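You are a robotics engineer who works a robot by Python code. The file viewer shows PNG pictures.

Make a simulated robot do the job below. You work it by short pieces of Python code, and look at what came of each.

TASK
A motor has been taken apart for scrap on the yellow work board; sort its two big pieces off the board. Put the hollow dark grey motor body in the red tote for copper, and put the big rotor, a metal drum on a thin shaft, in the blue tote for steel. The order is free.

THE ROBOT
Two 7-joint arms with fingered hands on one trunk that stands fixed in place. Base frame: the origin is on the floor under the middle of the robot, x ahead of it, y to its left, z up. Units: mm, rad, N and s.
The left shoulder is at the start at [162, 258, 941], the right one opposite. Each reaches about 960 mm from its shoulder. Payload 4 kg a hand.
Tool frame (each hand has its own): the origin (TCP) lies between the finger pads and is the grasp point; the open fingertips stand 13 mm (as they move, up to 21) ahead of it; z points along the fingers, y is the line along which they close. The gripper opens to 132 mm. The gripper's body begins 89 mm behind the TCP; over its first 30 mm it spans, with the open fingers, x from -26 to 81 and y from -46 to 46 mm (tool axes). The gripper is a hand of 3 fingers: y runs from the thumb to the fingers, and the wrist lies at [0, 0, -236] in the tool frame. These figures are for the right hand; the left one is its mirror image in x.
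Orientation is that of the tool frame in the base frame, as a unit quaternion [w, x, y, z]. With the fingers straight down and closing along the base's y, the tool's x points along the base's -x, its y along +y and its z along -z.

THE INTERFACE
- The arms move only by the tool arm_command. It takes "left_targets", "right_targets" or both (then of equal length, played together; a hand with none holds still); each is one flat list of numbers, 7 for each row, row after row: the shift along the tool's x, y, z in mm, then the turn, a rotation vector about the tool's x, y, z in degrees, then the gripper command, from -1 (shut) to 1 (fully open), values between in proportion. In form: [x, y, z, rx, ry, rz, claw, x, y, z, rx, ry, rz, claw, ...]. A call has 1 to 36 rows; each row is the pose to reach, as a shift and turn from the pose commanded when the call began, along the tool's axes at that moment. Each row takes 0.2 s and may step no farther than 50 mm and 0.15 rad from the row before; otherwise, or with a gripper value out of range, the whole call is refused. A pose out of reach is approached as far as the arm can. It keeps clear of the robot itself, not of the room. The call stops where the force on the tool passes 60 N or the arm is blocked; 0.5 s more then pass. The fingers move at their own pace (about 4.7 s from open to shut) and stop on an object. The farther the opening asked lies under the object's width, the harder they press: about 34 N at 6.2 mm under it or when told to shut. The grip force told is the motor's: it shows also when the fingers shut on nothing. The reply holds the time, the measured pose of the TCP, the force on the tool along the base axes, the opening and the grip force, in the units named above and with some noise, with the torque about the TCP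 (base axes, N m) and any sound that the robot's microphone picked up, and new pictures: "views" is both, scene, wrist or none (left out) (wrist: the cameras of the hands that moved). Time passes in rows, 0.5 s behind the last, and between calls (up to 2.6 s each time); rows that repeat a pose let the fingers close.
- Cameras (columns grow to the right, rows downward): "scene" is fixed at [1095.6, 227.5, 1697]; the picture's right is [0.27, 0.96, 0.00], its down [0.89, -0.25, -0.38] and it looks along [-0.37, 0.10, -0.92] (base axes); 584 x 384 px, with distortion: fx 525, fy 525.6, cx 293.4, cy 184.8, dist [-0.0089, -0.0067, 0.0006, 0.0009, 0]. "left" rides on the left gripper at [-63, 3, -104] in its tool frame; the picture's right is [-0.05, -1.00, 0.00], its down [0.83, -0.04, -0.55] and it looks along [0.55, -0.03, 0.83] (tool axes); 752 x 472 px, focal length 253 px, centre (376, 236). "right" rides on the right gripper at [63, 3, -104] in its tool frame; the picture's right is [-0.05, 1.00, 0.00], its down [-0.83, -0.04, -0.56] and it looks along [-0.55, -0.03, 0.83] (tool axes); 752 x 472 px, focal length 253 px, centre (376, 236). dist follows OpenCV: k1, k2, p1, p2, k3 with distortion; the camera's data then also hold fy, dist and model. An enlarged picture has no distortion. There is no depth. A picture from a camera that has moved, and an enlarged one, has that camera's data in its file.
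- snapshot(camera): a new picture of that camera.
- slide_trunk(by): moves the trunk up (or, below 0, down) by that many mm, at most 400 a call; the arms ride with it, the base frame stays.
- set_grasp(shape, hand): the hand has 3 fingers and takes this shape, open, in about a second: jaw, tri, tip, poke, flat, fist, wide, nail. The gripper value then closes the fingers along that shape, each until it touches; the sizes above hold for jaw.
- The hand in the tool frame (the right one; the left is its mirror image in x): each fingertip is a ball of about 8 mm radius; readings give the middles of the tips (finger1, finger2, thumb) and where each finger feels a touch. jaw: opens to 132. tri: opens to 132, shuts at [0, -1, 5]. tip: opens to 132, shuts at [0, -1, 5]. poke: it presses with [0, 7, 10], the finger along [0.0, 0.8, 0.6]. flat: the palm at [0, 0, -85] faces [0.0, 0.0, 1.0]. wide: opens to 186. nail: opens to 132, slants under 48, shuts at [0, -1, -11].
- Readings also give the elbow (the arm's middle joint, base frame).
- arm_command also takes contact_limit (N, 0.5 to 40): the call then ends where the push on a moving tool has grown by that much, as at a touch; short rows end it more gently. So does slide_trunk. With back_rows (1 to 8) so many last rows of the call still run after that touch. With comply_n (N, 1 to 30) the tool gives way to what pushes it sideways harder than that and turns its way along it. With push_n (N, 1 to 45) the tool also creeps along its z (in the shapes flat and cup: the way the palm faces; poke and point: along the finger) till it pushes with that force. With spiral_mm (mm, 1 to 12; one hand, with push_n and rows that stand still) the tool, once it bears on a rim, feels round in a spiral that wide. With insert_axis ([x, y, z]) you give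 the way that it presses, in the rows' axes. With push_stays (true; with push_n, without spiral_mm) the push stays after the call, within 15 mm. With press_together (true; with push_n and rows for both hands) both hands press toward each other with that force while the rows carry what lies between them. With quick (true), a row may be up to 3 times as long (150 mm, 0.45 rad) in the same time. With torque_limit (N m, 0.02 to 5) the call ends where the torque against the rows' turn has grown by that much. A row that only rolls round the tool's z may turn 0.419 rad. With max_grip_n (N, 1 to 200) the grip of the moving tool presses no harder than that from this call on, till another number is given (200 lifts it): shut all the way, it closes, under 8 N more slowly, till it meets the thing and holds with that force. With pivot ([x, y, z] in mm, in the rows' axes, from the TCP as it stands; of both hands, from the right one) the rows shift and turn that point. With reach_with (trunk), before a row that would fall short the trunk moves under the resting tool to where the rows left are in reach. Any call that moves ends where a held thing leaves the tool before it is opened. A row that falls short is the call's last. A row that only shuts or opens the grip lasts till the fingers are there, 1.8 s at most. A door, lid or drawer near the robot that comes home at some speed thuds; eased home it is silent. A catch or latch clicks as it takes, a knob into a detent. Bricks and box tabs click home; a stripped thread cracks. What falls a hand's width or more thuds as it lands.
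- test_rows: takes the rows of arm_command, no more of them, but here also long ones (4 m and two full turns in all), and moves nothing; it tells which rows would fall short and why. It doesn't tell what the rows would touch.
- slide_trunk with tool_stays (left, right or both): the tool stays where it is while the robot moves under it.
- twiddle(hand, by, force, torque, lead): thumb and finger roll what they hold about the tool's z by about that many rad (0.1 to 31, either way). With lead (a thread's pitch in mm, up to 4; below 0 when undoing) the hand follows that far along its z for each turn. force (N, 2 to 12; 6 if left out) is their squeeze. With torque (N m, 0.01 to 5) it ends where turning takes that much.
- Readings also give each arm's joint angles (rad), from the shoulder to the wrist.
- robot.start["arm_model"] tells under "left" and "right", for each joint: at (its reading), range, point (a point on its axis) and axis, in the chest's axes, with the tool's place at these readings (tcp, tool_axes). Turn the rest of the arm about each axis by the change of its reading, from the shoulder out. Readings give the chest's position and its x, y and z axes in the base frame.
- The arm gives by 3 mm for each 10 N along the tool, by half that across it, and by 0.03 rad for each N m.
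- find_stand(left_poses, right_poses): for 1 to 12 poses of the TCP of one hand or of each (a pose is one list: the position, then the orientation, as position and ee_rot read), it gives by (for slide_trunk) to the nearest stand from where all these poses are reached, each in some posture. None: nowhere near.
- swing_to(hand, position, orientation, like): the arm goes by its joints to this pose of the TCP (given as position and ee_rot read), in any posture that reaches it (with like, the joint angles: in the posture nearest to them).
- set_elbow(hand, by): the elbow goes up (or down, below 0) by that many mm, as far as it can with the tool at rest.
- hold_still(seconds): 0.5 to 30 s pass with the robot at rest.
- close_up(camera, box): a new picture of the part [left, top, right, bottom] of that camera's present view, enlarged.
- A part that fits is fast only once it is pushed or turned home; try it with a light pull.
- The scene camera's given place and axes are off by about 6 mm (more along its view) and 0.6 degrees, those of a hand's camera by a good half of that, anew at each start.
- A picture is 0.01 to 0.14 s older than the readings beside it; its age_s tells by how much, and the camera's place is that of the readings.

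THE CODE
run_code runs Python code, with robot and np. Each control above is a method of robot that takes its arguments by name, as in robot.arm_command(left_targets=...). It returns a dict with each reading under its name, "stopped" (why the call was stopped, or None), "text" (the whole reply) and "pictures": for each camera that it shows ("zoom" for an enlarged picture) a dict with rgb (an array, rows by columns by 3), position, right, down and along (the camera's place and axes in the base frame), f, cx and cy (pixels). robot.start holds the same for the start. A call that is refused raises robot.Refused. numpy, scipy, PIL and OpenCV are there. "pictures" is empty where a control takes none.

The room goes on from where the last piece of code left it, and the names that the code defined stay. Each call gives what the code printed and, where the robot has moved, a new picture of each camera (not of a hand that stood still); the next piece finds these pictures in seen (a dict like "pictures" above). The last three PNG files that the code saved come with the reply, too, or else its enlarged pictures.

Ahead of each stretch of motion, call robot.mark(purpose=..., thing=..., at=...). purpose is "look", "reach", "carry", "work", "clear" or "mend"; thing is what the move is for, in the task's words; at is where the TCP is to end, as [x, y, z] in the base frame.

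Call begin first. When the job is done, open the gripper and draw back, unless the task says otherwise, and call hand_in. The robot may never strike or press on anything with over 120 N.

Request:
begin()

```text
The code runs in /workdir/runs/start0.
clock: 0.0
left_position: [398.0, 568.2, 565.8]
left_ee_rot: [-0.001, 0.0, 1.0, -0.001]
left_contact_force: [0.1, 0.6, -0.2]
left_torque: [0.0, 0.03, 0.04]
left_width: 132.0
left_grasp_force: 0.0
left_shape: jaw
left_fingertips: [[-12.6, 73.6, 5.9], [12.6, 74.6, 5.2], [-0.3, -75.5, 4.8]]
left_joint angles: [-0.206, 0.703, 0.682, 2.265, 0.948, -1.806, 1.618]
left_elbow: [25.1, 493.9, 738.1]
right_position: [672.9, 81.1, 671.4]
right_ee_rot: [-0.001, 0.0, 1.0, 0.0]
right_contact_force: [-0.9, 0.8, 0.1]
right_torque: [-0.01, -0.01, -0.02]
right_width: 131.8
right_grasp_force: 0.0
right_shape: jaw
right_fingertips: [[11.7, 74.2, 5.3], [-12.4, 74.4, 5.4], [0.4, -75.3, 3.9]]
right_joint angles: [1.702, 0.059, -1.246, 1.485, 1.175, -1.82, -0.255]
right_elbow: [486.7, -249.4, 831.4]
trunk travel left (down, up): [-23.0, 438.0]
chest position: [131.7, 2.6, 957.8]
chest axes: [[0.8816, -0.0008, -0.472], [-0.0002, 1.0, -0.0021], [0.472, 0.002, 0.8816]]
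at 0 s; pictures: scene, right, left
```

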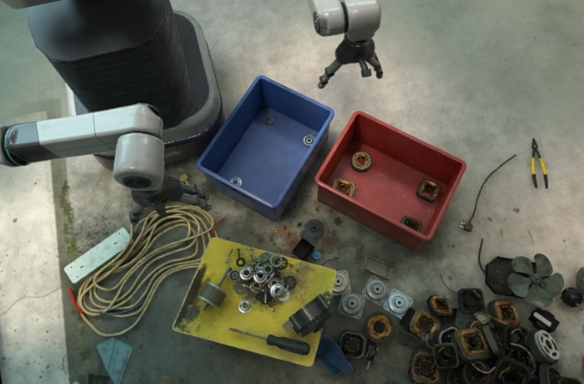

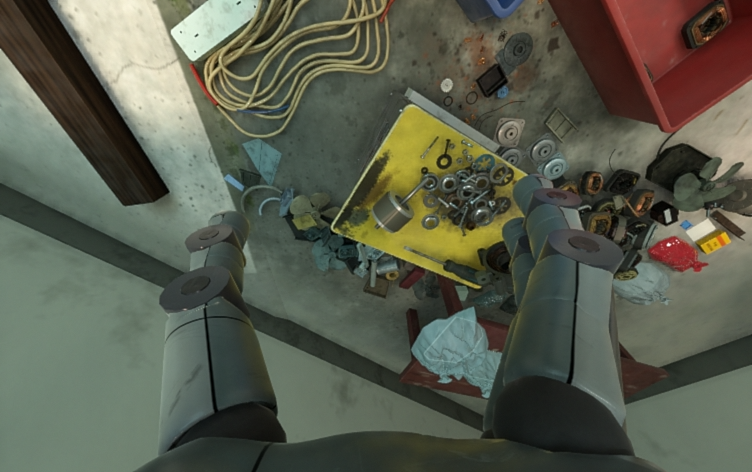

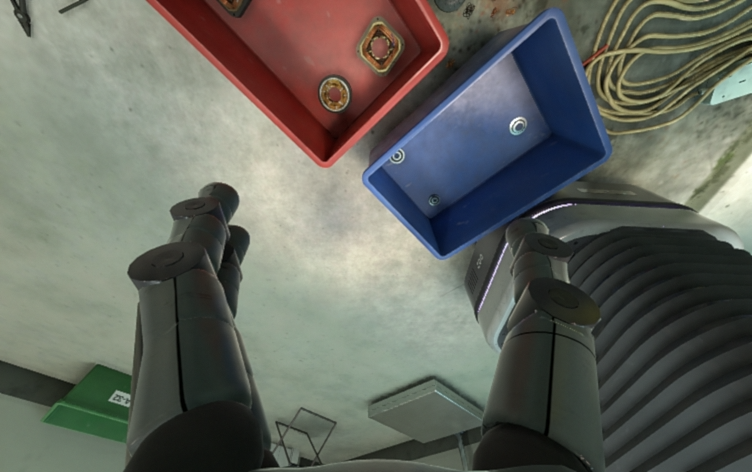

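```python
from PIL import Image
import pprint
S=robot.start
for k,v in S.items():
    if k not in('pictures',): print(k, v)
for c,p in S['pictures'].items():
    print(c,{k:v for k,v in p.items() if k!='rgb'}, p['rgb'].shape)
z1=robot.close_up(camera='scene',box=[160,220,360,380])
print(z1['text'])
z2=robot.close_up(camera='right',box=[320,80,560,300])
z3=robot.close_up(camera='scene',box=[180,60,480,260])
```

```text
stopped None
text clock: 0.0
left_position: [398.0, 568.2, 565.8]
left_ee_rot: [-0.001, 0.0, 1.0, -0.001]
left_contact_force: [0.1, 0.6, -0.2]
left_torque: [0.0, 0.03, 0.04]
left_width: 132.0
left_grasp_force: 0.0
left_shape: jaw
left_fingertips: [[-12.6, 73.6, 5.9], [12.6, 74.6, 5.2], [-0.3, -75.5, 4.8]]
left_joint angles: [-0.206, 0.703, 0.682, 2.265, 0.948, -1.806, 1.618]
left_elbow: [25.1, 493.9, 738.1]
right_position: [672.9, 81.1, 671.4]
right_ee_rot: [-0.001, 0.0, 1.0, 0.0]
right_contact_force: [-0.9, 0.8, 0.1]
right_torque: [-0.01, -0.01, -0.02]
right_width: 131.8
right_grasp_force: 0.0
right_shape: jaw
right_fingertips: [[11.7, 74.2, 5.3], [-12.4, 74.4, 5.4], [0.4, -75.3, 3.9]]
right_joint angles: [1.702, 0.059, -1.246, 1.485, 1.175, -1.82, -0.255]
right_elbow: [486.7, -249.4, 831.4]
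trunk travel left (down, up): [-23.0, 438.0]
chest position: [131.7, 2.6, 957.8]
chest axes: [[0.8816, -0.0008, -0.472], [-0.0002, 1.0, -0.0021], [0.472, 0.002, 0.8816]]
clock 0.0
left_position [398.0, 568.2, 565.8]
left_ee_rot [-0.001, 0.0, 1.0, -0.001]
left_contact_force [0.1, 0.6, -0.2]
left_torque [0.0, 0.03, 0.04]
left_width 132.0
left_grasp_force 0.0
left_shape jaw
left_fingertips [[-12.6, 73.6, 5.9], [12.6, 74.6, 5.2], [-0.3, -75.5, 4.8]]
left_joint angles [-0.206, 0.703, 0.682, 2.265, 0.948, -1.806, 1.618]
left_elbow [25.1, 493.9, 738.1]
right_position [672.9, 81.1, 671.4]
right_ee_rot [-0.001, 0.0, 1.0, 0.0]
right_contact_force [-0.9, 0.8, 0.1]
right_torque [-0.01, -0.01, -0.02]
right_width 131.8
right_grasp_force 0.0
right_shape jaw
right_fingertips [[11.7, 74.2, 5.3], [-12.4, 74.4, 5.4], [0.4, -75.3, 3.9]]
right_joint angles [1.702, 0.059, -1.246, 1.485, 1.175, -1.82, -0.255]
right_elbow [486.7, -249.4, 831.4]
trunk travel left (down, up) [-23.0, 438.0]
chest position [131.7, 2.6, 957.8]
chest axes [[0.8816, -0.0008, -0.472], [-0.0002, 1.0, -0.0021], [0.472, 0.002, 0.8816]]
arm_model {'left': {'at': [-0.2056, 0.70424, 0.68242, 2.26614, 0.94719, -1.80659, 1.61809], 'range': [[-1.15192, 2.96706], [-0.40143, 2.56563], [-2.56563, 2.56563], [0.03491, 2.51327], [-2.86234, 2.86234], [-2.00713, 2.00713], [-3.00197, 3.00197]], 'point': [[34.2, 182.6, -0.6], [34.1, 256.2, -0.5], [18.6, 322.3, -76.5], [9.0, 491.7, -246.0], [110.9, 511.6, -179.5], [301.7, 565.0, -8.9], [327.8, 565.1, -57.2]], 'axis': [[0.001, -1.0, -0.0019], [0.9801, 0.0013, -0.1985], [0.152, -0.6487, 0.7457], [0.519, -0.5897, -0.6187], [-0.7432, 0.0462, -0.6674], [-0.0397, -0.9989, -0.0249], [-0.4757, -0.003, 0.8796]], 'slides': [False, False, False, False, False, False, False], 'tcp': [414.1, 565.7, -216.8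], 'tool_axes': [[-0.8796, -0.0005, -0.4757], [-0.0018, 1.0, 0.0025], [0.4757, 0.003, -0.8796]]}, 'right': {'at': [1.7017, 0.05986, -1.24564, 1.48545, 1.17513, -1.8209, -0.25429], 'range': [[-1.15192, 2.96706], [-0.40143, 2.56563], [-2.56563, 2.56563], [0.03491, 2.51327], [-2.86234, 2.86234], [-2.00713, 2.00713], [-3.00197, 3.00197]], 'point': [[34.5, -186.6, -1.3], [34.6, -260.2, -1.4], [135.4, -266.2, 12.4], [370.9, -250.4, 55.0], [413.3, -143.2, 98.4], [493.1, 77.6, 213.6], [519.2, 77.8, 165.2]], 'axis': [[0.001, -1.0, -0.0019], [0.1362, 0.002, -0.9907], [0.989, -0.0591, 0.1359], [-0.1477, -0.3208, 0.9356], [0.0959, 0.9368, 0.3364], [0.8514, -0.2523, 0.4599], [0.4759, 0.0028, -0.8795]], 'slides': [False, False, False, False, False, False, False], 'tcp': [605.5, 78.3, 5.7], 'tool_axes': [[-0.8795, 0.0008, -0.4759], [-0.0006, 1.0, 0.0028], [0.4759, 0.0028, -0.8795]]}}
scene {'position': array([1095.6,  227.5, 1697. ]), 'right': array([0.2709, 0.9626, 0.    ]), 'down': array([ 0.8899, -0.2505, -0.3813]), 'along': array([-0.3671,  0.1033, -0.9244]), 'f': 525.0, 'cx': 293.4, 'cy': 184.8, 'fy': 525.6, 'dist': array([-0.0089, -0.0067,  0.0006,  0.0009,  0.    ]), 'model': 'radial', 'age_s': 0.022} (384, 584, 3)
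right {'position': array([610. ,  84.6, 777.1]), 'right': array([ 0.0531,  0.9986, -0.001 ]), 'down': array([ 0.8311, -0.0436,  0.5543]), 'along': array([ 0.5535, -0.0303, -0.8323]), 'f': 253.0, 'cx': 376.0, 'cy': 236.0, 'age_s': 0.04} (472, 752, 3)
left {'position': array([460.6, 571.7, 671.1]), 'right': array([ 5.340e-02, -9.986e-01, -2.000e-04]), 'down': array([-0.8298, -0.0444,  0.5562]), 'along': array([-0.5554, -0.0296, -0.831 ]), 'f': 253.0, 'cx': 376.0, 'cy': 236.0, 'age_s': 0.03} (472, 752, 3)
2.40 times; it has an f, cx and cy of its own
at 0 s; pictures: 002_zoom.png, 003_zoom.png, 004_zoom.png
```

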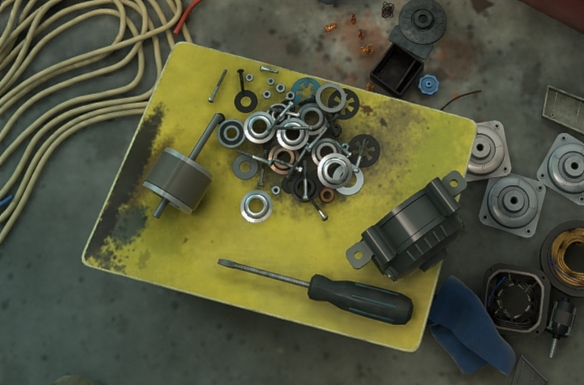

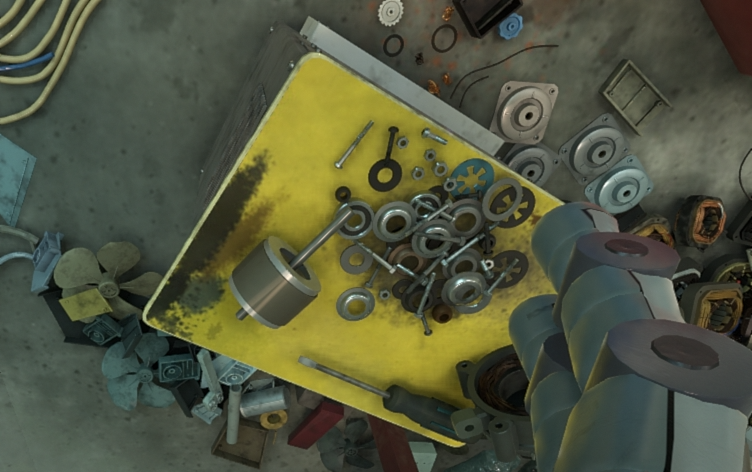

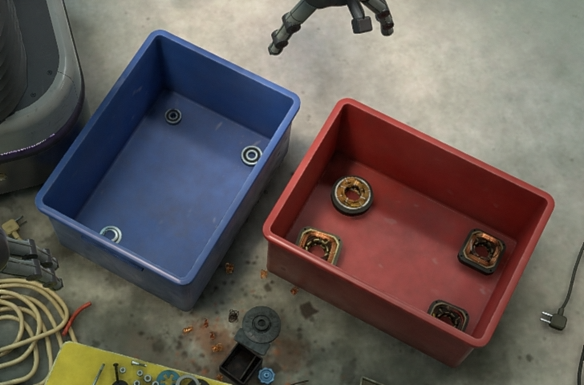

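```python
Z1=z1['pictures']['zoom'];Z2=z2['pictures']['zoom'];Z3=z3['pictures']['zoom']
def ray(P,u,v):
    fy=P.get('fy',P['f'])
    x=(u-P['cx'])/P['f'];y=(v-P['cy'])/fy
    d=x*np.array(P['right'])+y*np.array(P['down'])+np.array(P['along'])
    return np.array(P['position'],float),d/np.linalg.norm(d)
def onz(P,u,v,z):
    o,d=ray(P,u,v);return o+d*(z-o[2])/d[2]
def tri(*obs):
    A=np.zeros((3,3));b=np.zeros(3);R=[]
    for P,u,v in obs:
        o,d=ray(P,u,v);M=np.eye(3)-np.outer(d,d);A+=M;b+=M@o;R.append((M,o))
    p=np.linalg.solve(A,b)
    return p.round(1),[round(float(np.linalg.norm(M@(p-o))),1) for M,o in R]
def proj(P,p):
    q=np.array(p,float)-P['position']
    z=q@P['along']
    return np.array([P['cx']+P['f']*(q@P['right'])/z,P['cy']+P.get('fy',P['f'])*(q@P['down'])/z]).T
print('corner1',tri((Z1,180,43),(Z2,314,53)))
print('corner2',tri((Z1,83,262),(Z2,144,320)))
print('corner3',tri((Z1,414,351),(Z2,462,446)))
print('sdtip',tri((Z1,219,262),(Z2,300,360)))
print('shaft long',tri((Z1,219,116),(Z2,347,211)))
print('shaft short',tri((Z1,157,215),(Z2,239,317)))
print('bearing',tri((Z1,256,206),(Z2,356,304)))
print('washer',tri((Z1,246,101),(Z2,385,175)))
z4=robot.close_up(camera='scene',box=[265,275,355,355]);Z4=z4['pictures']['zoom']
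z5=robot.close_up(camera='scene',box=[180,255,270,325]);Z5=z5['pictures']['zoom']
z6=robot.close_up(camera='right',box=[440,210,560,300]);Z6=z6['pictures']['zoom']
```

```text
corner1 (array([656.9, 132.3, 370.7]), [0.2, 0.2])
corner2 (array([857.9, -12. , 374.6]), [0.0, 0.0])
corner3 (array([1030.3,  290.8,  372.8]), [2.9, 2.9])
sdtip (array([897.6, 122.8, 389.5]), [0.4, 0.4])
shaft long (array([756. , 155.7, 402.4]), [1.3, 1.3])
shaft short (array([838.7,  73.2, 407.4]), [1.0, 1.0])
bearing (array([850.9, 171.4, 375.6]), [0.6, 0.6])
washer (array([740.4, 186.6, 375. ]), [0.3, 0.3])
at 0 s; pictures: 005_zoom.png, 006_zoom.png, 007_zoom.png
```

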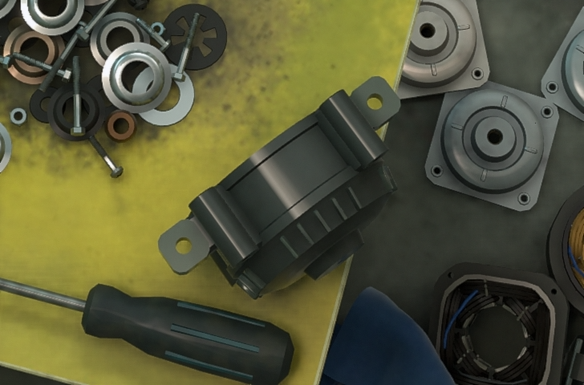

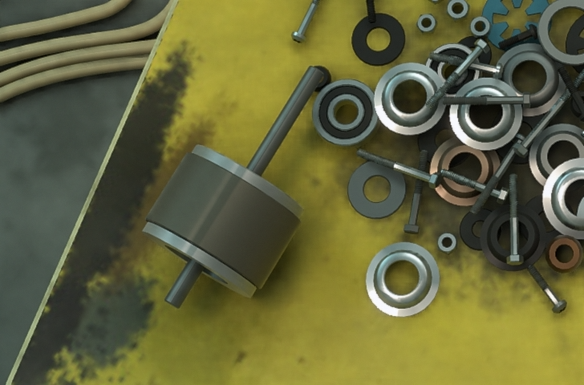

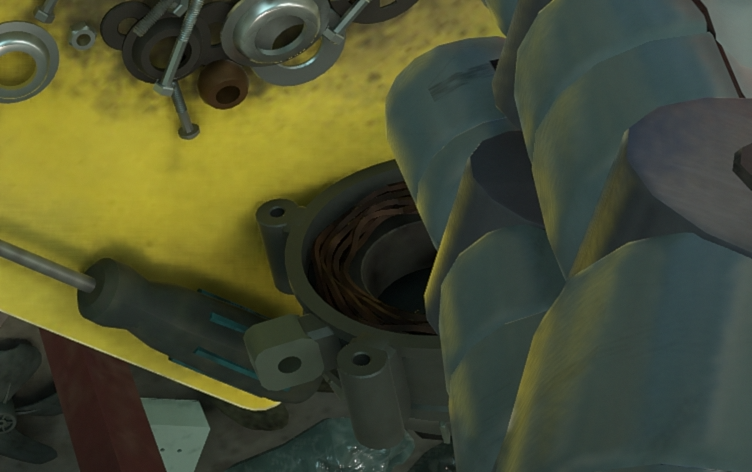

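```python
print('ear hole',tri((Z4,183,246),(Z6,289,364)))
print('brown',tri((Z4,120,125),(Z6,229,96)))
print('nut',tri((Z4,18,116),(Z6,83,38)))
def br(P,name,g=0.6,s=2):
    a=(255*(P['rgb']/255.)**g).astype(np.uint8)
    im=Image.fromarray(a);im=im.resize((im.width*s,im.height*s),Image.LANCZOS);im.save(name)
z7=robot.close_up(camera='scene',box=[275,285,345,345]);Z7=z7['pictures']['zoom']
br(Z7,'a.png');br(Z6,'b.png')
z8=robot.close_up(camera='right',box=[350,165,450,245]);Z8=z8['pictures']['zoom']
br(Z8,'c.png',0.8)
L0=S['pictures']['left'];R0=S['pictures']['right']
print('blue rim')
for a,b in [((157,31),(442,260)),((299,97),(362,178)),((186,284),(556,8)),((36,202),(613,153))]:
    print(tri((Z3,*a),(L0,*b)))
print('red rim')
for a,b in [((343,99),(326,167)),((263,232),(449,49))]:
    print(tri((Z3,*a),(L0,*b)))
print('contents')
for a,b in [((173,116),(434,200)),((251,155),(397,156)),((110,235),(518,126)),((352,192),(334,93)),((319,247),(380,46))]:
    print(tri((Z3,*a),(L0,*b)))
```

```text
ear hole (array([935.5, 258.6, 443.3]), [0.9, 0.9])
brown (array([861.5, 244.5, 387.7]), [0.5, 0.5])
nut (array([841.2, 194.8, 378.3]), [0.3, 0.3])
blue rim
(array([ 87.4, 393.8, 200.6]), [1.4, 1.4])
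(array([284.2, 590.4, 206.5]), [2.4, 2.4])
(array([548. , 318.9, 183.4]), [4.5, 4.5])
(array([350.2, 121.8, 191.3]), [0.1, 0.1])
red rim
(array([293. , 666.1, 178.7]), [5.0, 5.0])
(array([493. , 462.6, 177.9]), [5.2, 5.2])
contents
(array([162.6, 394.3,  28.7]), [1.9, 1.9])
(array([279.2, 511. ,  27. ]), [3.8, 3.8])
(array([361.5, 223.8,  15.1]), [1.8, 1.8])
(array([408.9, 663.4,  38.1]), [2.8, 2.8])
(array([497. , 569.7,  46.9]), [4.6, 4.6])
at 0 s; pictures: a.png, b.png, c.png
```

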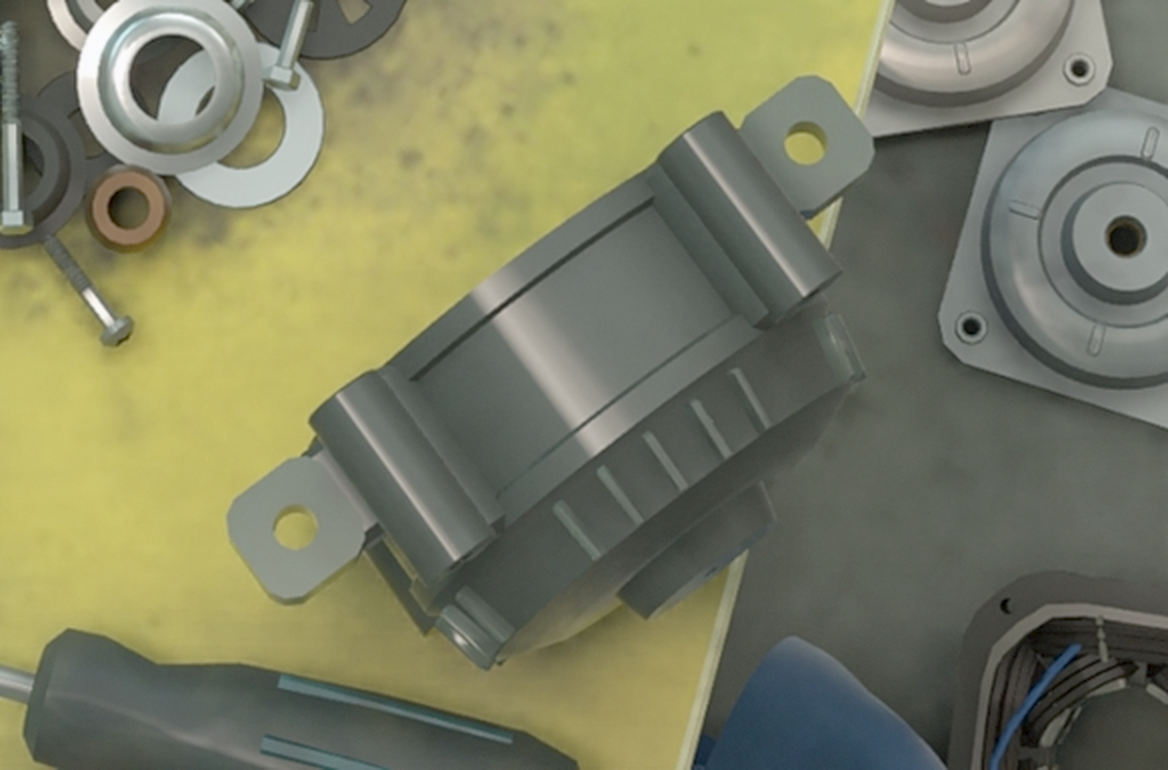

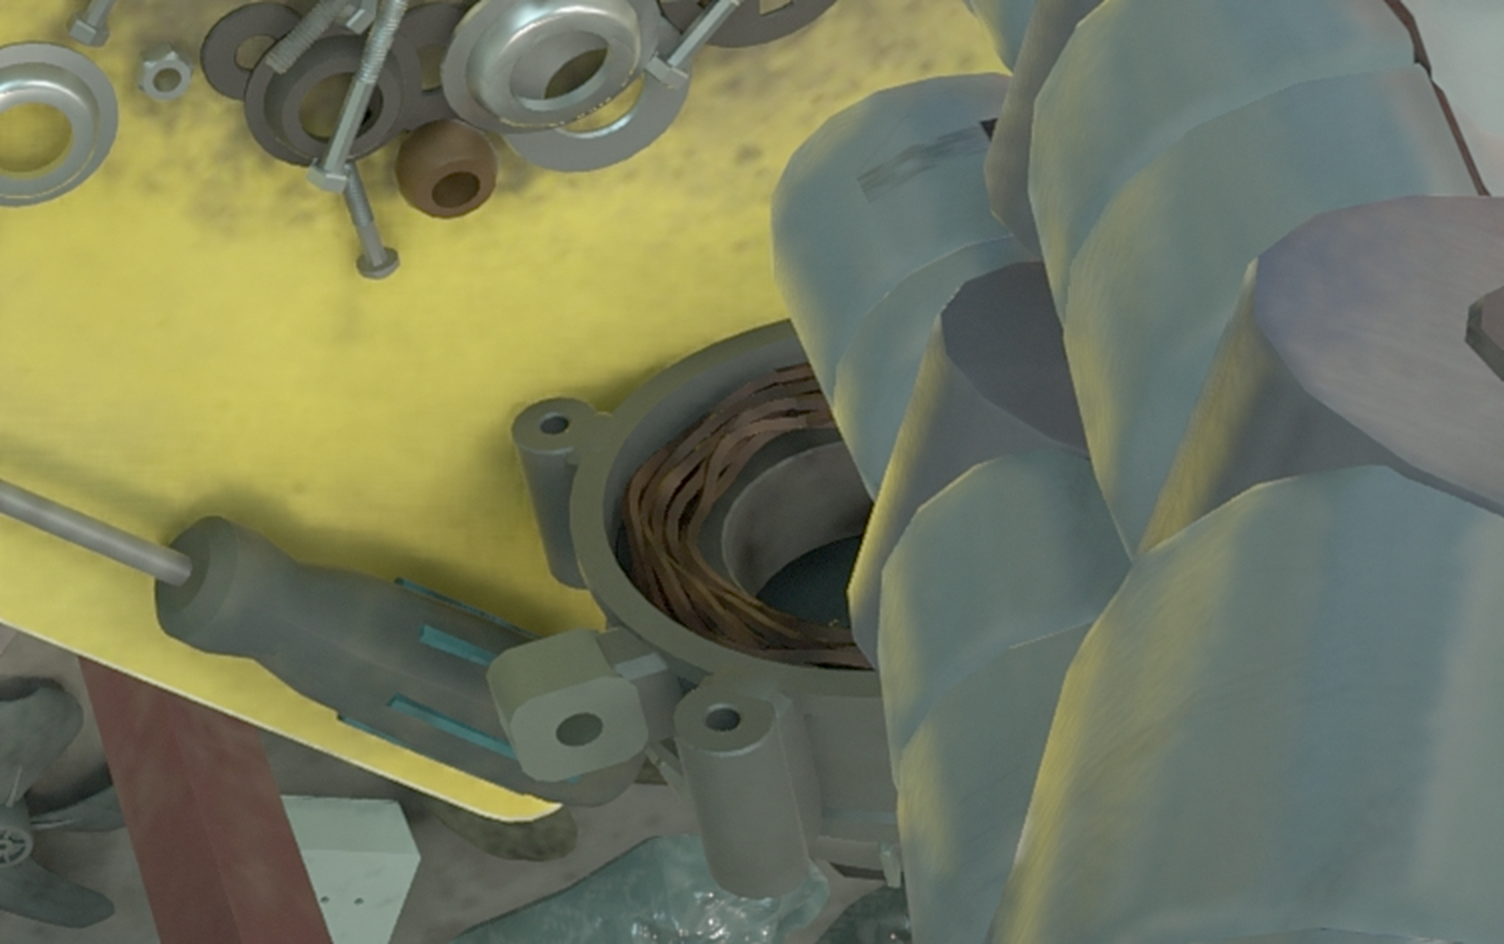

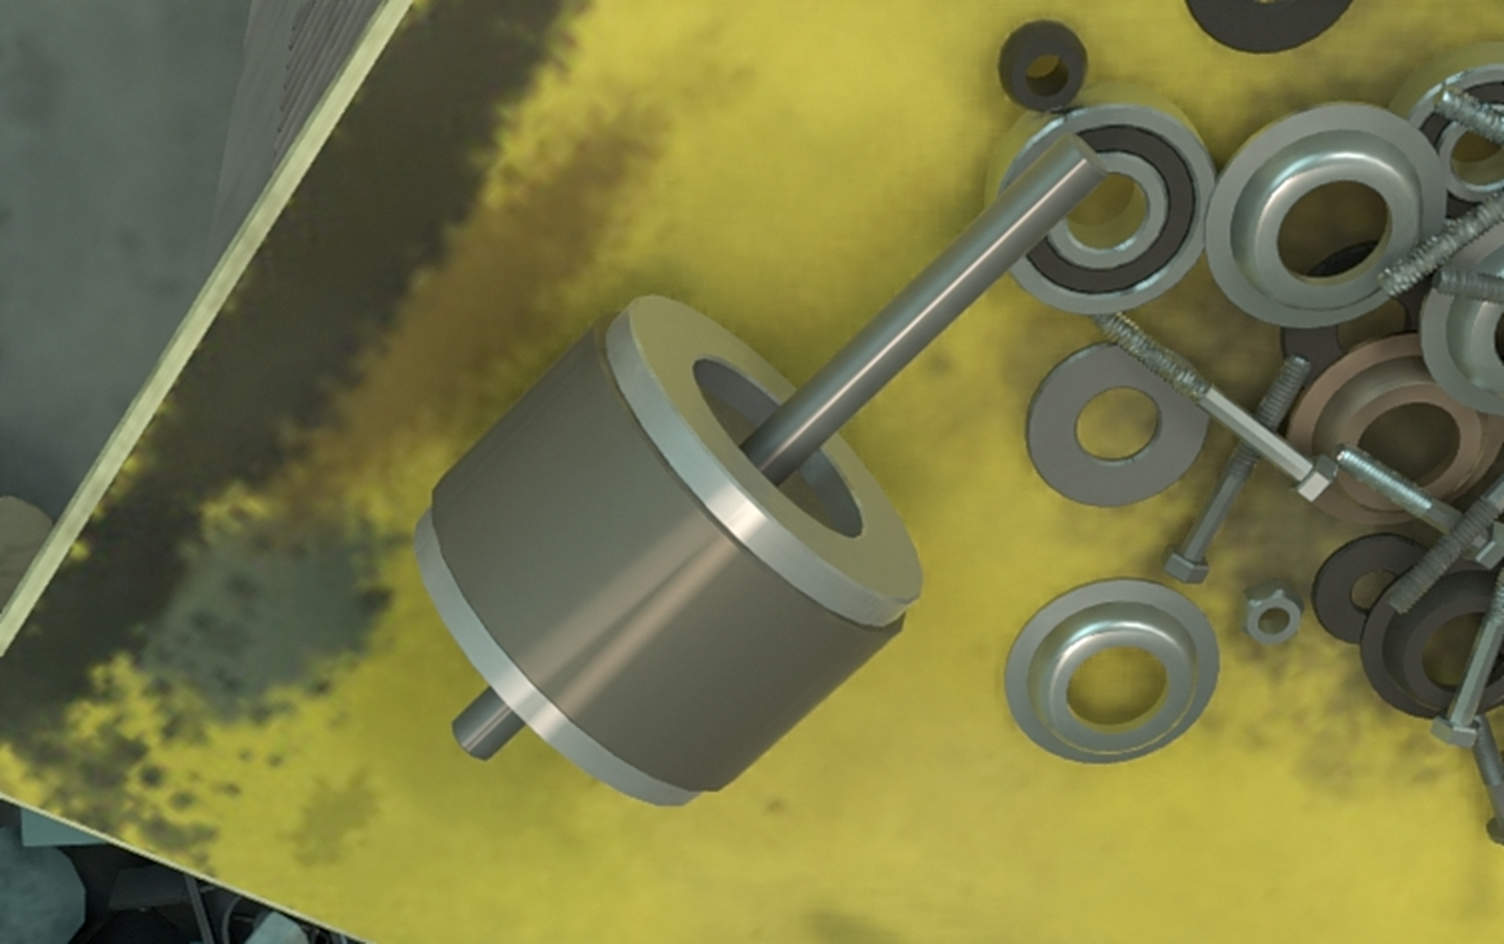

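```python
np.set_printoptions(precision=1,suppress=True)
print('ear',tri((Z7,147.5,263.5),(Z6,289.5,364.5)))
print('boss up front',tri((Z7,172,200),(Z6,361,358.5)))
print('boss up back',tri((Z7,234,278),(Z6,381,433)))
e1=onz(Z7,147.5,263.5,443);e2=onz(Z7,402.5,71.5,443);print(e1,e2,(e1+e2)/2,np.linalg.norm(e1-e2),np.degrees(np.arctan2(*(e2-e1)[1::-1])))
for z in (378,381,384):print('low boss',onz(Z6,277,212,z))
for n,(u,v,z) in dict(b1f=(172,200,460),b2f=(346,69,460),b1b=(234,278,460),b2b=(407,148,460),topfront=(254,131,478),topback=(314,210,478),ribs=(343,244,474),hubL=(324,309,421),hubR=(388,259,421),hubL0=(310,296,421),hubR0=(382,241,421),bl=(243,334,421),brr=(432,188,421)).items():
    print(n,onz(Z7,u,v,z))
print('rotor')
print(tri((Z5,314,70),(Z8,544,77)),tri((Z5,172,303),(Z8,235,373)))
for n,(u,v) in dict(a=(194,147),b=(304,209),c=(254,298),d=(142,232)).items(): print(n,onz(Z5,u,v,404))
print('board',[onz(Z1,u,v,373) for u,v in [(177,41),(477,120),(416,353),(81,262)]])
print('red',[onz(Z3,u,v,185) for u,v in [(343,99),(553,198),(480,346),(263,232)]])
print('blue',[onz(Z3,u,v,195) for u,v in [(157,31),(299,97),(186,284),(36,202)]])
print('red contents',[onz(Z3,u,v,42) for u,v in [(352,192),(319,247),(481,248),(448,318)]])
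print('screwdriver',[onz(Z4,u,v,386) for u,v in [(85,308),(292,362)]])
```

```text
ear (array([935.5, 258.7, 443.5]), [0.8, 0.8])
boss up front (array([918.4, 272.8, 459.6]), [0.8, 0.8])
boss up back (array([951.2, 286.2, 461.3]), [0.3, 0.3])
[935.7 258.1 443. ] [894.6 367.5 443. ] [915.2 312.8 443. ] 116.8874850147514 110.61730150503865
low boss [920.3 275.  378. ]
low boss [918.  273.5 381. ]
low boss [915.7 272.1 384. ]
b1f [918.8 272.1 460. ]
b2f [890.8 346.  460. ]
b1b [951.1 286.  460. ]
b2b [924.1 359.  460. ]
topfront [906.  306.2 478. ]
topback [938.4 319.  478. ]
ribs [952.  325.8 474. ]
hubL [966.2 316.6 421. ]
hubR [955.4 344.5 421. ]
hubL0 [960.3 313.  421. ]
hubR0 [948.6 344.3 421. ]
bl [966.6 285.6 421. ]
brr [935.2 367.8 421. ]
rotor
(array([754.8, 156.4, 406.2]), [0.4, 0.4]) (array([839.9,  72.3, 407.3]), [0.1, 0.1])
a [774.   95.9 404. ]
b [814.6 137.4 404. ]
c [846.9 107.3 404. ]
d [805.   65.6 404. ]
board [array([654.5, 130. , 373. ]), array([826.4, 418.5, 373. ]), array([1033.8,  289.5,  373. ]), array([857.1, -14.3, 373. ])]
red [array([298.9, 668.5, 185. ]), array([570.5, 942.5, 185. ]), array([774.6, 734.5, 185. ]), array([499.4, 465.3, 185. ])]
blue [array([ 85.2, 394. , 195. ]), array([280.1, 594.5, 195. ]), array([555.8, 321.1, 195. ]), array([351.9, 122. , 195. ])]
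red contents [array([411.4, 665.1,  42. ]), array([497.4, 574.8,  42. ]), array([576.7, 849.6,  42. ]), array([682.7, 747.7,  42. ])]
screwdriver [array([944.4, 203.8, 386. ]), array([997.4, 296.3, 386. ])]
at 0 s; pictures: none, as the robot has not moved
```

```python
from scipy.spatial.transform import Rotation as Rot, Slerp
from scipy.optimize import least_squares
AM=S['arm_model']
def fk(hand,q,cp=None,ca=None,allp=False):
    m=AM[hand];cp=np.array(S['chest position'] if cp is None else cp);ca=np.array(S['chest axes'] if ca is None else ca).T
    R=np.eye(3);t=np.zeros(3);pts=[]
    for i in range(7):
        p=np.array(m['point'][i]);a=np.array(m['axis'][i]);a=a/np.linalg.norm(a)
        pts.append(R@p+t)
        Ri=Rot.from_rotvec(a*(q[i]-m['at'][i])).as_matrix()
        t=R@(p-Ri@p)+t;R=R@Ri
    P=cp+ca@(R@np.array(m['tcp'])+t);T=ca@R@np.array(m['tool_axes']).T
    if allp:return P,T,np.array([cp+ca@p for p in pts])
    return P,T
for h in('left','right'):
    P,T,pts=fk(h,S[h+'_joint angles'],allp=True);print(P,pts)
q=np.array(S['left_joint angles'])
for e in (0.035,0.1,0.2,0.3,0.4,0.6,0.8):
    q[3]=e;P,T,pts=fk('left',q,allp=True);print(e,np.linalg.norm(pts[5]-pts[1]))
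def quat(R):
    x,y,z,w=Rot.from_matrix(R).as_quat();return [w,x,y,z]
def mat(q): return Rot.from_quat([q[1],q[2],q[3],q[0]]).as_matrix()
def ori(yaw_y,lean=0,lean_dir=0):
    # yaw_y: heading of tool y (deg); lean: tool z tips toward the heading lean_dir
    a=np.radians(yaw_y);y=np.array([np.cos(a),np.sin(a),0]);z=np.array([0,0,-1.]);R=np.c_[np.cross(y,z),y,z]
    d=np.array([np.cos(np.radians(lean_dir)),np.sin(np.radians(lean_dir)),0])
    return Rot.from_rotvec(np.cross(z,d)*np.radians(lean)).as_matrix()@R
def fs(p,R):
    r=robot.find_stand(left_poses=[list(map(float,p))+quat(R)]);return r['text']
for lean in (0,10,20,25,30,40):
    print('motor',lean,fs([928,318,445],ori(20.6,lean,20.6)),'|',fs([928,318,445],ori(200.6,lean,20.6)))
for lean in (0,10):
    print('rotor',lean,fs([810,101,410],ori(45,lean,-45)))
for p in ([536,702,80],[536,702,130],[536,702,180],[500,665,100],[500,665,130],[450,620,80],[450,620,110]):
    print('red',p,fs(p,ori(45,30,50)))
```

```text
[393.9 567.3 569.2] [[161.5 185.2 940.7]
 [161.5 258.8 940.7]
 [111.8 324.6 880.9]
 [ 23.2 493.5 735.5]
 [144.4 513.6 745.8]
 [393.1 567.7 805.5]
 [393.3 567.5 750.6]]
[668.1  81.  676.9] [[ 161.5 -184.   940.8]
 [ 161.6 -257.6  940.8]
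 [ 257.  -263.6  905.4]
 [ 484.7 -247.7  831.8]
 [ 542.5 -140.4  849.9]
 [ 667.1   80.6  913.3]
 [ 667.2   80.8  858.3]]
0.035 716.8910879139613
0.1 719.7848632944999
0.2 722.7606848661724
0.3 723.9409113153455
0.4 723.3225397653716
0.6 716.7008495011501
0.8 702.962917860337
motor 0 by: None | by: None
motor 10 by: None | by: None
motor 20 by: None | by: None
motor 25 by: None | by: None
motor 30 by: None | by: None
motor 40 by: None | by: None
rotor 0 by: None
rotor 10 by: None
red [536, 702, 80] by: None
red [536, 702, 130] by: None
red [536, 702, 180] by: None
red [500, 665, 100] by: None
red [500, 665, 130] by: None
red [450, 620, 80] by: None
red [450, 620, 110] by: None
at 0 s; pictures: scene
```

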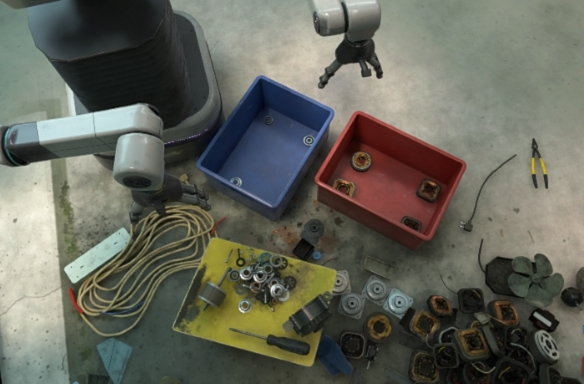

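```python
print(fs(S['left_position'],mat(S['left_ee_rot'])))
print(fs([600,300,500],ori(90)))
print(ori(90),quat(ori(90)))
cur={h:(np.array(S[h+'_position']),mat(S[h+'_ee_rot'])) for h in('left','right')}
def row(h,p,R,g,base=None):
    p0,R0=base or cur[h]
    return list(R0.T@(np.array(p,float)-p0))+list(np.degrees(Rot.from_matrix(R0.T@R).as_rotvec()))+[g]
def tr(h,*poses):
    rows=[]
    for p,R in poses: rows+=row(h,p,R,1)
    try: return robot.test_rows(**{h+'_targets':[float(x) for x in rows]})['text']
    except robot.Refused as e: return 'REF '+str(e)
for lean in (0,20,30,40,50):
    print('motor',lean,tr('left',([928,318,445],ori(20.6,lean,20.6))))
for lean in (0,10,20,30):
    print('rotor',lean,tr('left',([810,101,410],ori(45,lean,-45))))
    print('rotor R',lean,tr('right',([810,101,410],ori(45,lean,45))))
for p in ([536,702,130],[536,702,230],[450,620,110]):
    print('red',p,tr('left',(p,ori(45,30,50))))
print('blue',tr('left',([318,358,50],ori(45,10,30))))
```

```text
by: 0.0
by: 0.0
[[-1.  0.  0.]
 [ 0.  1.  0.]
 [ 0.  0. -1.]] [np.float64(0.0), np.float64(3.061616997868383e-17), np.float64(1.0), np.float64(0.0)]
motor 0 left hand would fall short: row 1 (row 1: the arm is stretched; short by 99.0 mm and 0.209 rad; no clear posture reaches the last pose from here; with reach_with the robot looks for a place from which the rows are in reach)
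left fingertips at the last pose, as now bent (base frame): [[1001.0, 333.0, 443.0], [993.0, 355.0, 443.0], [858.0, 291.0, 443.0]]
motor 20 left hand would fall short: row 1 (row 1: the arm is stretched; short by 23.0 mm and 0.052 rad; no clear posture reaches the last pose from here; with reach_with the robot looks for a place from which the rows are in reach)
left fingertips at the last pose, as now bent (base frame): [[999.0, 332.0, 468.0], [990.0, 354.0, 468.0], [863.0, 293.0, 418.0]]
motor 30 every row is in reach
left fingertips at the last pose, as now bent (base frame): [[994.0, 330.0, 480.0], [986.0, 352.0, 480.0], [869.0, 296.0, 407.0]]
motor 40 every row is in reach
left fingertips at the last pose, as now bent (base frame): [[988.0, 328.0, 491.0], [980.0, 350.0, 491.0], [877.0, 299.0, 396.0]]
motor 50 every row is in reach
left fingertips at the last pose, as now bent (base frame): [[980.0, 325.0, 501.0], [972.0, 347.0, 501.0], [886.0, 302.0, 387.0]]
rotor 0 left hand would fall short: row 1 (row 1: the arm would meet the other arm; short by 194.0 mm and 0.227 rad; no clear posture reaches the last pose from here; it does with the tool turned by [0.0, -0.524, 0.0] rad about the base axes; with reach_with the robot looks for a place from which the rows are in reach)
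left fingertips at the last pose, as now bent (base frame): [[871.0, 145.0, 407.0], [854.0, 162.0, 407.0], [757.0, 48.0, 408.0]]
rotor R 0 right hand would fall short: row 1 (row 1: joint 2 at its end (1 is at the shoulder); short by 99.0 mm and 0.262 rad; no clear posture reaches the last pose from here; with reach_with the robot looks for a place from which the rows are in reach)
right fingertips at the last pose, as now bent (base frame): [[853.0, 161.0, 408.0], [870.0, 144.0, 408.0], [756.0, 47.0, 409.0]]
rotor 10 left hand would fall short: row 1 (row 1: the arm would meet the other arm; short by 147.0 mm and 0.175 rad; another posture of the arm reaches the last pose; with reach_with the robot looks for a place from which the rows are in reach)
left fingertips at the last pose, as now bent (base frame): [[871.0, 144.0, 409.0], [855.0, 161.0, 405.0], [758.0, 47.0, 408.0]]
rotor R 10 right hand would fall short: row 1 (row 1: joint 2 at its end (1 is at the shoulder); short by 61.0 mm and 0.175 rad; no clear posture reaches the last pose from here; with reach_with the robot looks for a place from which the rows are in reach)
right fingertips at the last pose, as now bent (base frame): [[853.0, 161.0, 421.0], [870.0, 144.0, 421.0], [758.0, 48.0, 396.0]]
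rotor 20 left hand would fall short: row 1 (row 1: joint 1, 2 at its end (1 is at the shoulder); short by 109.0 mm and 0.157 rad; another posture of the arm reaches the last pose; with reach_with the robot looks for a place from which the rows are in reach)
left fingertips at the last pose, as now bent (base frame): [[872.0, 144.0, 412.0], [856.0, 160.0, 403.0], [758.0, 47.0, 408.0]]
rotor R 20 right hand would fall short: row 1 (row 1: the arm is stretched; short by 11.0 mm and 0.035 rad; no clear posture reaches the last pose from here; with reach_with the robot looks for a place from which the rows are in reach)
right fingertips at the last pose, as now bent (base frame): [[851.0, 159.0, 434.0], [868.0, 142.0, 434.0], [761.0, 51.0, 383.0]]
rotor 30 left hand would fall short: row 1 (row 1: the arm would meet the other arm; short by 96.0 mm and 0.14 rad; the last pose is in reach with the trunk moved by 50.0 mm; with reach_with the robot looks for a place from which the rows are in reach)
left fingertips at the last pose, as now bent (base frame): [[872.0, 144.0, 414.0], [857.0, 159.0, 402.0], [759.0, 46.0, 408.0]]
rotor R 30 every row is in reach
right fingertips at the last pose, as now bent (base frame): [[848.0, 155.0, 446.0], [865.0, 138.0, 446.0], [765.0, 55.0, 372.0]]
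red [536, 702, 130] left hand would fall short: row 1 (row 1: the arm is stretched; short by 43.0 mm and 0.087 rad; no clear posture reaches the last pose from here; with reach_with the robot looks for a place from which the rows are in reach)
left fingertips at the last pose, as now bent (base frame): [[592.0, 741.0, 165.0], [575.0, 757.0, 166.0], [491.0, 658.0, 92.0]]
red [536, 702, 230] every row is in reach
left fingertips at the last pose, as now bent (base frame): [[592.0, 740.0, 265.0], [575.0, 757.0, 266.0], [491.0, 658.0, 192.0]]
red [450, 620, 110] left hand would fall short: row 1 (row 1: the arm is stretched; short by 6.0 mm and 0.017 rad; another posture of the arm reaches the last pose; with reach_with the robot looks for a place from which the rows are in reach)
left fingertips at the last pose, as now bent (base frame): [[506.0, 658.0, 145.0], [489.0, 675.0, 146.0], [405.0, 576.0, 71.0]]
blue every row is in reach
left fingertips at the last pose, as now bent (base frame): [[379.0, 402.0, 60.0], [362.0, 419.0, 59.0], [267.0, 306.0, 35.0]]
at 0 s; pictures: scene
```

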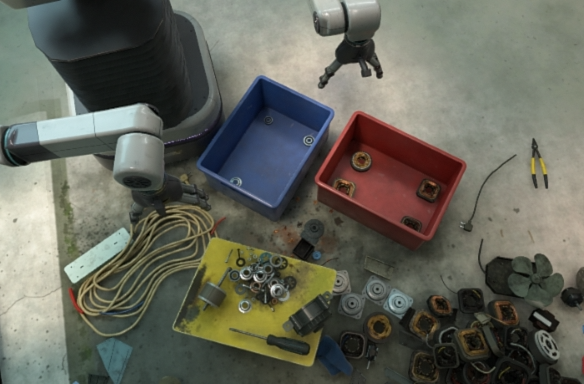

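```python
robot.mark(purpose='reach',thing='big rotor',at=[810,101,410])
r=robot.slide_trunk(by=-23)
print(r['text'])
```

```text
clock: 1.0
left_position: [397.7, 568.5, 545.6]
left_ee_rot: [-0.001, -0.001, 1.0, -0.003]
left_contact_force: [-0.3, 0.6, 0.1]
left_torque: [0.03, -0.02, 0.0]
left_width: 132.0
left_grasp_force: 0.1
left_shape: jaw
left_fingertips: [[-12.6, 73.6, 5.9], [12.6, 74.6, 5.2], [-0.3, -75.5, 4.8]]
left_joint angles: [0.021, 0.524, 0.693, 2.283, 0.799, -1.997, 1.471]
left_elbow: [55.8, 446.6, 651.7]
right_position: [672.1, 80.4, 651.1]
right_ee_rot: [0.0, 0.0, 1.0, 0.0]
right_contact_force: [-0.4, 0.8, -0.8]
right_torque: [0.01, -0.03, -0.03]
right_width: 131.8
right_grasp_force: 0.1
right_shape: jaw
right_fingertips: [[11.7, 74.2, 5.3], [-12.4, 74.4, 5.4], [0.4, -75.3, 3.9]]
right_joint angles: [1.567, -0.03, -1.037, 1.527, 0.934, -2.011, -0.312]
right_elbow: [475.7, -223.1, 751.3]
trunk travel left (down, up): [0.0, 461.0]
chest position: [146.9, 1.7, 928.8]
chest axes: [[0.857, -0.001, -0.5154], [0.0, 1.0, -0.0019], [0.5154, 0.0017, 0.857]]
at 1 s; pictures: scene, right, left
```

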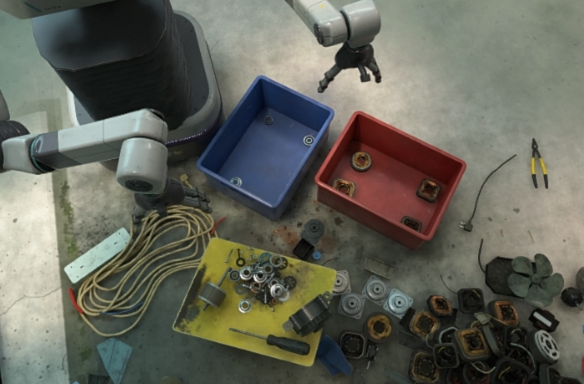

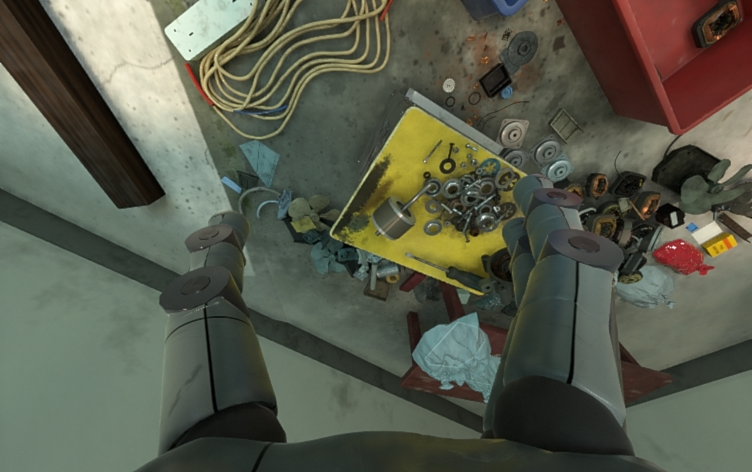

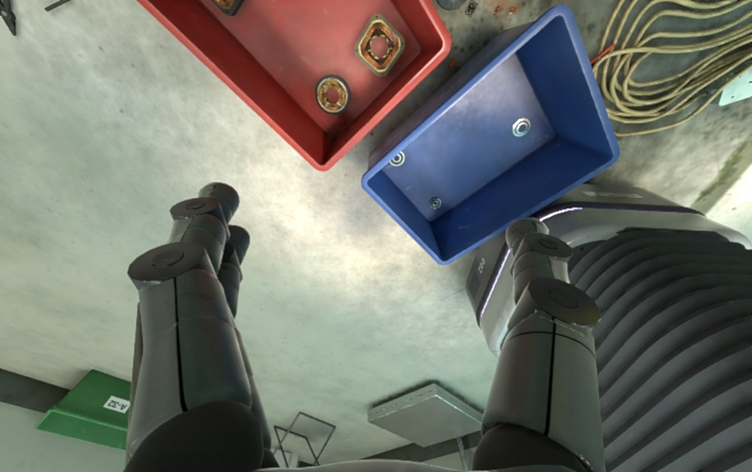

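```python
from scipy.interpolate import PchipInterpolator
last=r
def upd(r):
    global last
    last=r
    for h in('left','right'):
        if h+'_position' in r: cur[h]=(np.array(r[h+'_position'],float),mat(r[h+'_ee_rot']))
upd(r)
def claw(w): return float(np.clip(-1+2*w/132,-1,1))
def bez(ctrl,n=400):
    c=np.array(ctrl,float);t=np.linspace(0,1,n)[:,None]
    P=[np.tile(x,(n,1)) for x in c]
    while len(P)>1:P=[(1-t)*a+t*b for a,b in zip(P[:-1],P[1:])]
    return P[0]
def ease(n,ramp=0.25):
    t=(np.arange(n)+.5)/n;v=np.minimum(1,np.minimum(t,1-t)/ramp+0.1);s=np.cumsum(v);return s/s[-1]
def ss(s,a,b):
    x=np.clip((s-a)/(b-a),0,1);return 0.5*x+0.5*x*x*(3-2*x)
def path(h,ctrl,R1,n,w0,w1,rot=(0,1),gr=(0,1),start=None):
    p0,R0=start or cur[h]
    P=bez([p0]+list(ctrl));L=np.r_[0,np.cumsum(np.linalg.norm(np.diff(P,axis=0),axis=1))];L/=L[-1]
    sl=Slerp([0,1],Rot.from_matrix([R0,R1]));out=[]
    for s in ease(n):
        p=np.array([np.interp(s,L,P[:,i]) for i in range(3)])
        out.append((p,sl(float(np.clip(ss(s,*rot),0,1))).as_matrix(),claw(w0+(w1-w0)*ss(s,*gr))))
    return out
def rows(h,pl): return [float(x) for p,R,g in pl for x in row(h,p,R,g)]
def steps(h,pl):
    q=[cur[h]]+[(p,R) for p,R,g in pl]
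    return round(max(np.linalg.norm(b[0]-a[0]) for a,b in zip(q,q[1:])),1),round(max(Rot.from_matrix(a[1].T@b[1]).magnitude() for a,b in zip(q,q[1:])),3)
Rrot=ori(45,8,-45);Prot=np.array([810,101.5,406.])
pre=Prot-Rrot[:,2]*85
pl=path('left',[[560,440,580],pre-Rrot[:,2]*110],Rrot,20,132,92,rot=(0,0.9))
pr=path('right',[[640,-100,655],[560,-230,650]],ori(125,15,15),14,132,132)
pr+= [pr[-1]]*6
print(steps('left',pl),steps('right',pr))
pl2=pl+[(Prot,Rrot,claw(92))];pr2=pr+[pr[-1]]
print(robot.test_rows(left_targets=rows('left',pl2),right_targets=rows('right',pr2))['text'])
for a,b in zip(pl,pr):print(a[0],b[0],round(np.linalg.norm(a[0]-b[0])))
P,T,pts=fk('left',r['left_joint angles'],r['chest position'],r['chest axes'],True);print(P,pts[1])
```

```text
(np.float64(37.5), 0.069) (np.float64(29.7), 0.074)
right hand would fall short: row 14, 15 (row 14: joint 4, 6 at its end (1 is at the shoulder); short by 5.0 mm and 0.0 rad; another posture of the arm reaches the last pose; with reach_with the robot looks for a place from which the rows are in reach)
left fingertips at the last pose, as now bent (base frame): [[871.0, 144.0, 400.0], [854.0, 161.0, 397.0], [757.0, 47.0, 399.0]]
right fingertips at the last pose, as now bent (base frame): [[510.0, -176.0, 636.0], [529.0, -162.0, 642.0], [603.0, -291.0, 653.0]]
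[403.5 563.9 546.8] [670.8  73.3 651.3] 568
[414.9 554.5 549.2] [667.9  57.9 651.6] 567
[431.9 540.  552.5] [662.9  34.2 652. ] 565
[454.  520.1 556.7] [656.1   5.3 652.4] 561
[480.9 494.5 561.5] [648.5 -23.5 652.6] 552
[507.2 468.1 565.8] [640.  -51.9 652.8] 544
[533.  441.1 569.8] [630.6 -80.1 652.8] 537
[558.2 413.6 573.5] [ 620.3 -108.   652.7] 531
[582.9 385.6 577. ] [ 609.  -135.5  652.4] 527
[607.3 357.3 580.1] [ 596.7 -162.5  651.9] 525
[631.3 328.6 583.1] [ 583.3 -189.1  651.3] 524
[654.9 299.6 585.9] [ 571.7 -210.3  650.7] 521
[678.2 270.3 588.4] [ 563.7 -223.8  650.2] 511
[701.2 240.8 590.8] [ 560. -230.  650.] 495
[724.  211.  593.1] [ 560. -230.  650.] 474
[746.5 181.1 595.2] [ 560. -230.  650.] 455
[764.3 157.  596.8] [ 560. -230.  650.] 441
[777.6 138.9 598. ] [ 560. -230.  650.] 431
[786.4 126.8 598.7] [ 560. -230.  650.] 426
[790.8 120.7 599.1] [ 560. -230.  650.] 423
[395.3 567.  549.7] [175.9 257.9 910.3]
at 1 s; pictures: scene
```

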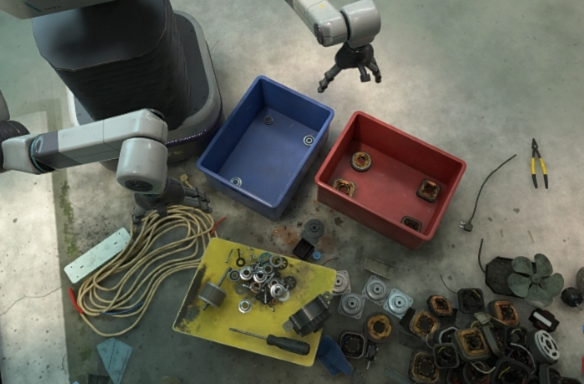

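```python
pl=path('left',[[560,420,560],pre-Rrot[:,2]*90,pre],Rrot,20,132,92,rot=(0,0.9))
pr=path('right',[[640,-170,630]],ori(120,15,10),13,132,132)
pr+= [pr[-1]]*7
print(steps('left',pl),steps('right',pr))
t=robot.test_rows(left_targets=rows('left',pl+[(Prot,Rrot,claw(92))]),right_targets=rows('right',pr+[pr[-1]]))['text'];print(t)
if t.startswith('every row'):
    robot.mark(purpose='reach',thing='big rotor',at=[float(x) for x in pre])
    r=robot.arm_command(left_targets=rows('left',pl),right_targets=rows('right',pr));upd(r);print(r['text'])
```

```text
(np.float64(39.6), 0.069) (np.float64(24.4), 0.07)
every row is in reach
left fingertips at the last pose, as now bent (base frame): [[871.0, 144.0, 400.0], [854.0, 161.0, 397.0], [757.0, 47.0, 399.0]]
right fingertips at the last pose, as now bent (base frame): [[595.0, -112.0, 616.0], [615.0, -100.0, 622.0], [677.0, -235.0, 633.0]]
clock: 6.1
left_position: [799.3, 109.9, 487.0]
left_ee_rot: [0.062, 0.382, 0.922, -0.023]
left_contact_force: [0.1, 0.0, 0.0]
left_torque: [-0.04, -0.01, 0.01]
left_width: 91.6
left_grasp_force: 0.0
left_shape: jaw
left_fingertips: [[-12.0, 54.3, 4.7], [12.3, 54.4, 5.6], [0.3, -54.7, 4.4]]
left_joint angles: [1.382, 0.257, -0.925, 1.297, 0.778, -1.562, 1.532]
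left_elbow: [440.7, 322.1, 700.5]
right_position: [640.2, -170.7, 628.5]
right_ee_rot: [0.131, -0.256, 0.958, -0.012]
right_contact_force: [0.3, 0.2, -0.7]
right_torque: [0.01, -0.01, -0.02]
right_width: 131.8
right_grasp_force: 0.0
right_shape: jaw
right_fingertips: [[11.7, 74.2, 5.3], [-12.4, 74.4, 5.4], [0.4, -75.3, 3.9]]
right_joint angles: [1.653, 0.929, -1.29, 2.283, 1.063, -1.559, -0.801]
right_elbow: [385.0, -510.7, 812.8]
left joints allow a turn about the tool's z of: [4.712, -1.92]
right joints allow a turn about the tool's z of: [4.189, -2.269]
trunk travel left (down, up): [0.0, 461.0]
chest position: [148.0, -0.1, 927.8]
chest axes: [[0.8551, 0.0003, -0.5185], [0.0, 1.0, 0.0006], [0.5185, -0.0006, 0.8551]]
at 6 s; pictures: scene, right, left
```

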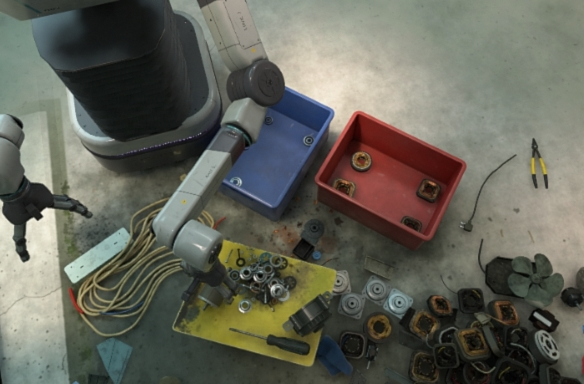

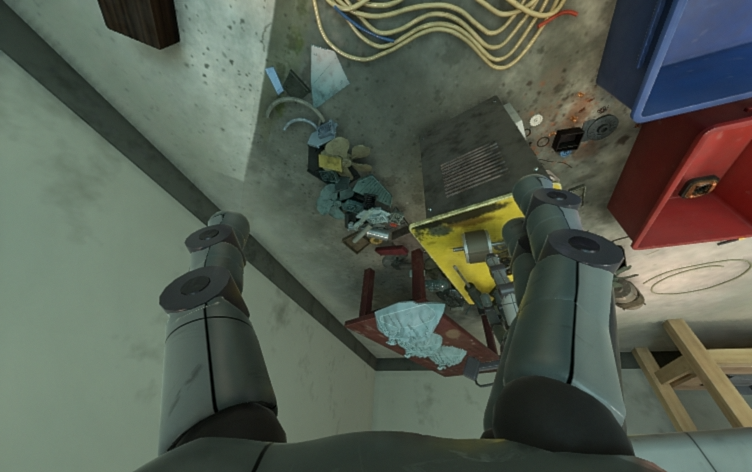

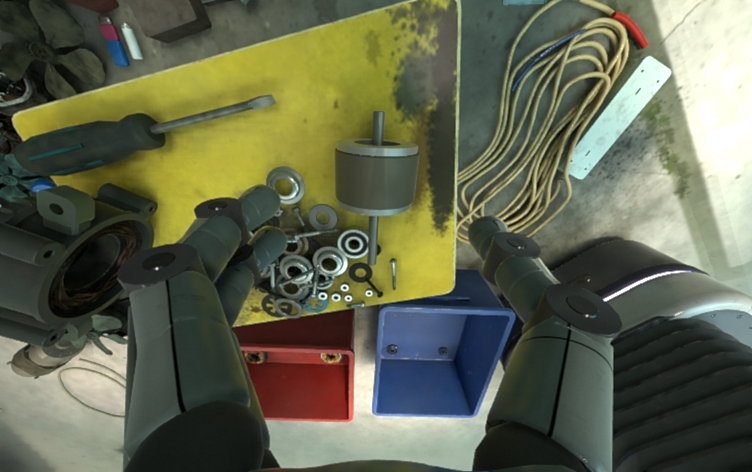

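```python
L1=seen['left'];R1=seen['right']
print(tri((L1,379,113),(Z8,235,373)),tri((L1,379,113),(Z5,172,303),(Z8,235,373)))
print(tri((L1,372,266),(Z8,544,77)),tri((L1,372,266),(Z5,314,70),(Z8,544,77)))
print([onz(L1,u,v,404) for u,v in [(335,145),(418,149),(414,203),(336,199)]])
print('washer',tri((L1,360,272),(Z2,385,175)))
za=robot.close_up(camera='left',box=[0,170,260,360]);ZA=za['pictures']['zoom'];br(ZA,'a.png',0.55)
zb=robot.close_up(camera='left',box=[230,280,530,440]);ZB=zb['pictures']['zoom'];br(ZB,'b.png',0.8)
print(ZA['rgb'].shape)
```

```text
(array([833.9,  74.1, 416.9]), [1.6, 1.6]) (array([837.4,  73.5, 409.8]), [4.1, 3.0, 1.5])
(array([751.1, 156.2, 416.7]), [1.4, 1.4]) (array([753.2, 156.6, 414.1]), [3.2, 3.7, 2.0])
[array([839.7, 113.2, 404. ]), array([797.2,  70.3, 404. ]), array([766.7,  98.1, 404. ]), array([811., 142., 404.])]
washer (array([738.4, 185.3, 383.1]), [1.1, 1.1])
(472, 752, 3)
at 6 s; pictures: a.png, b.png
```

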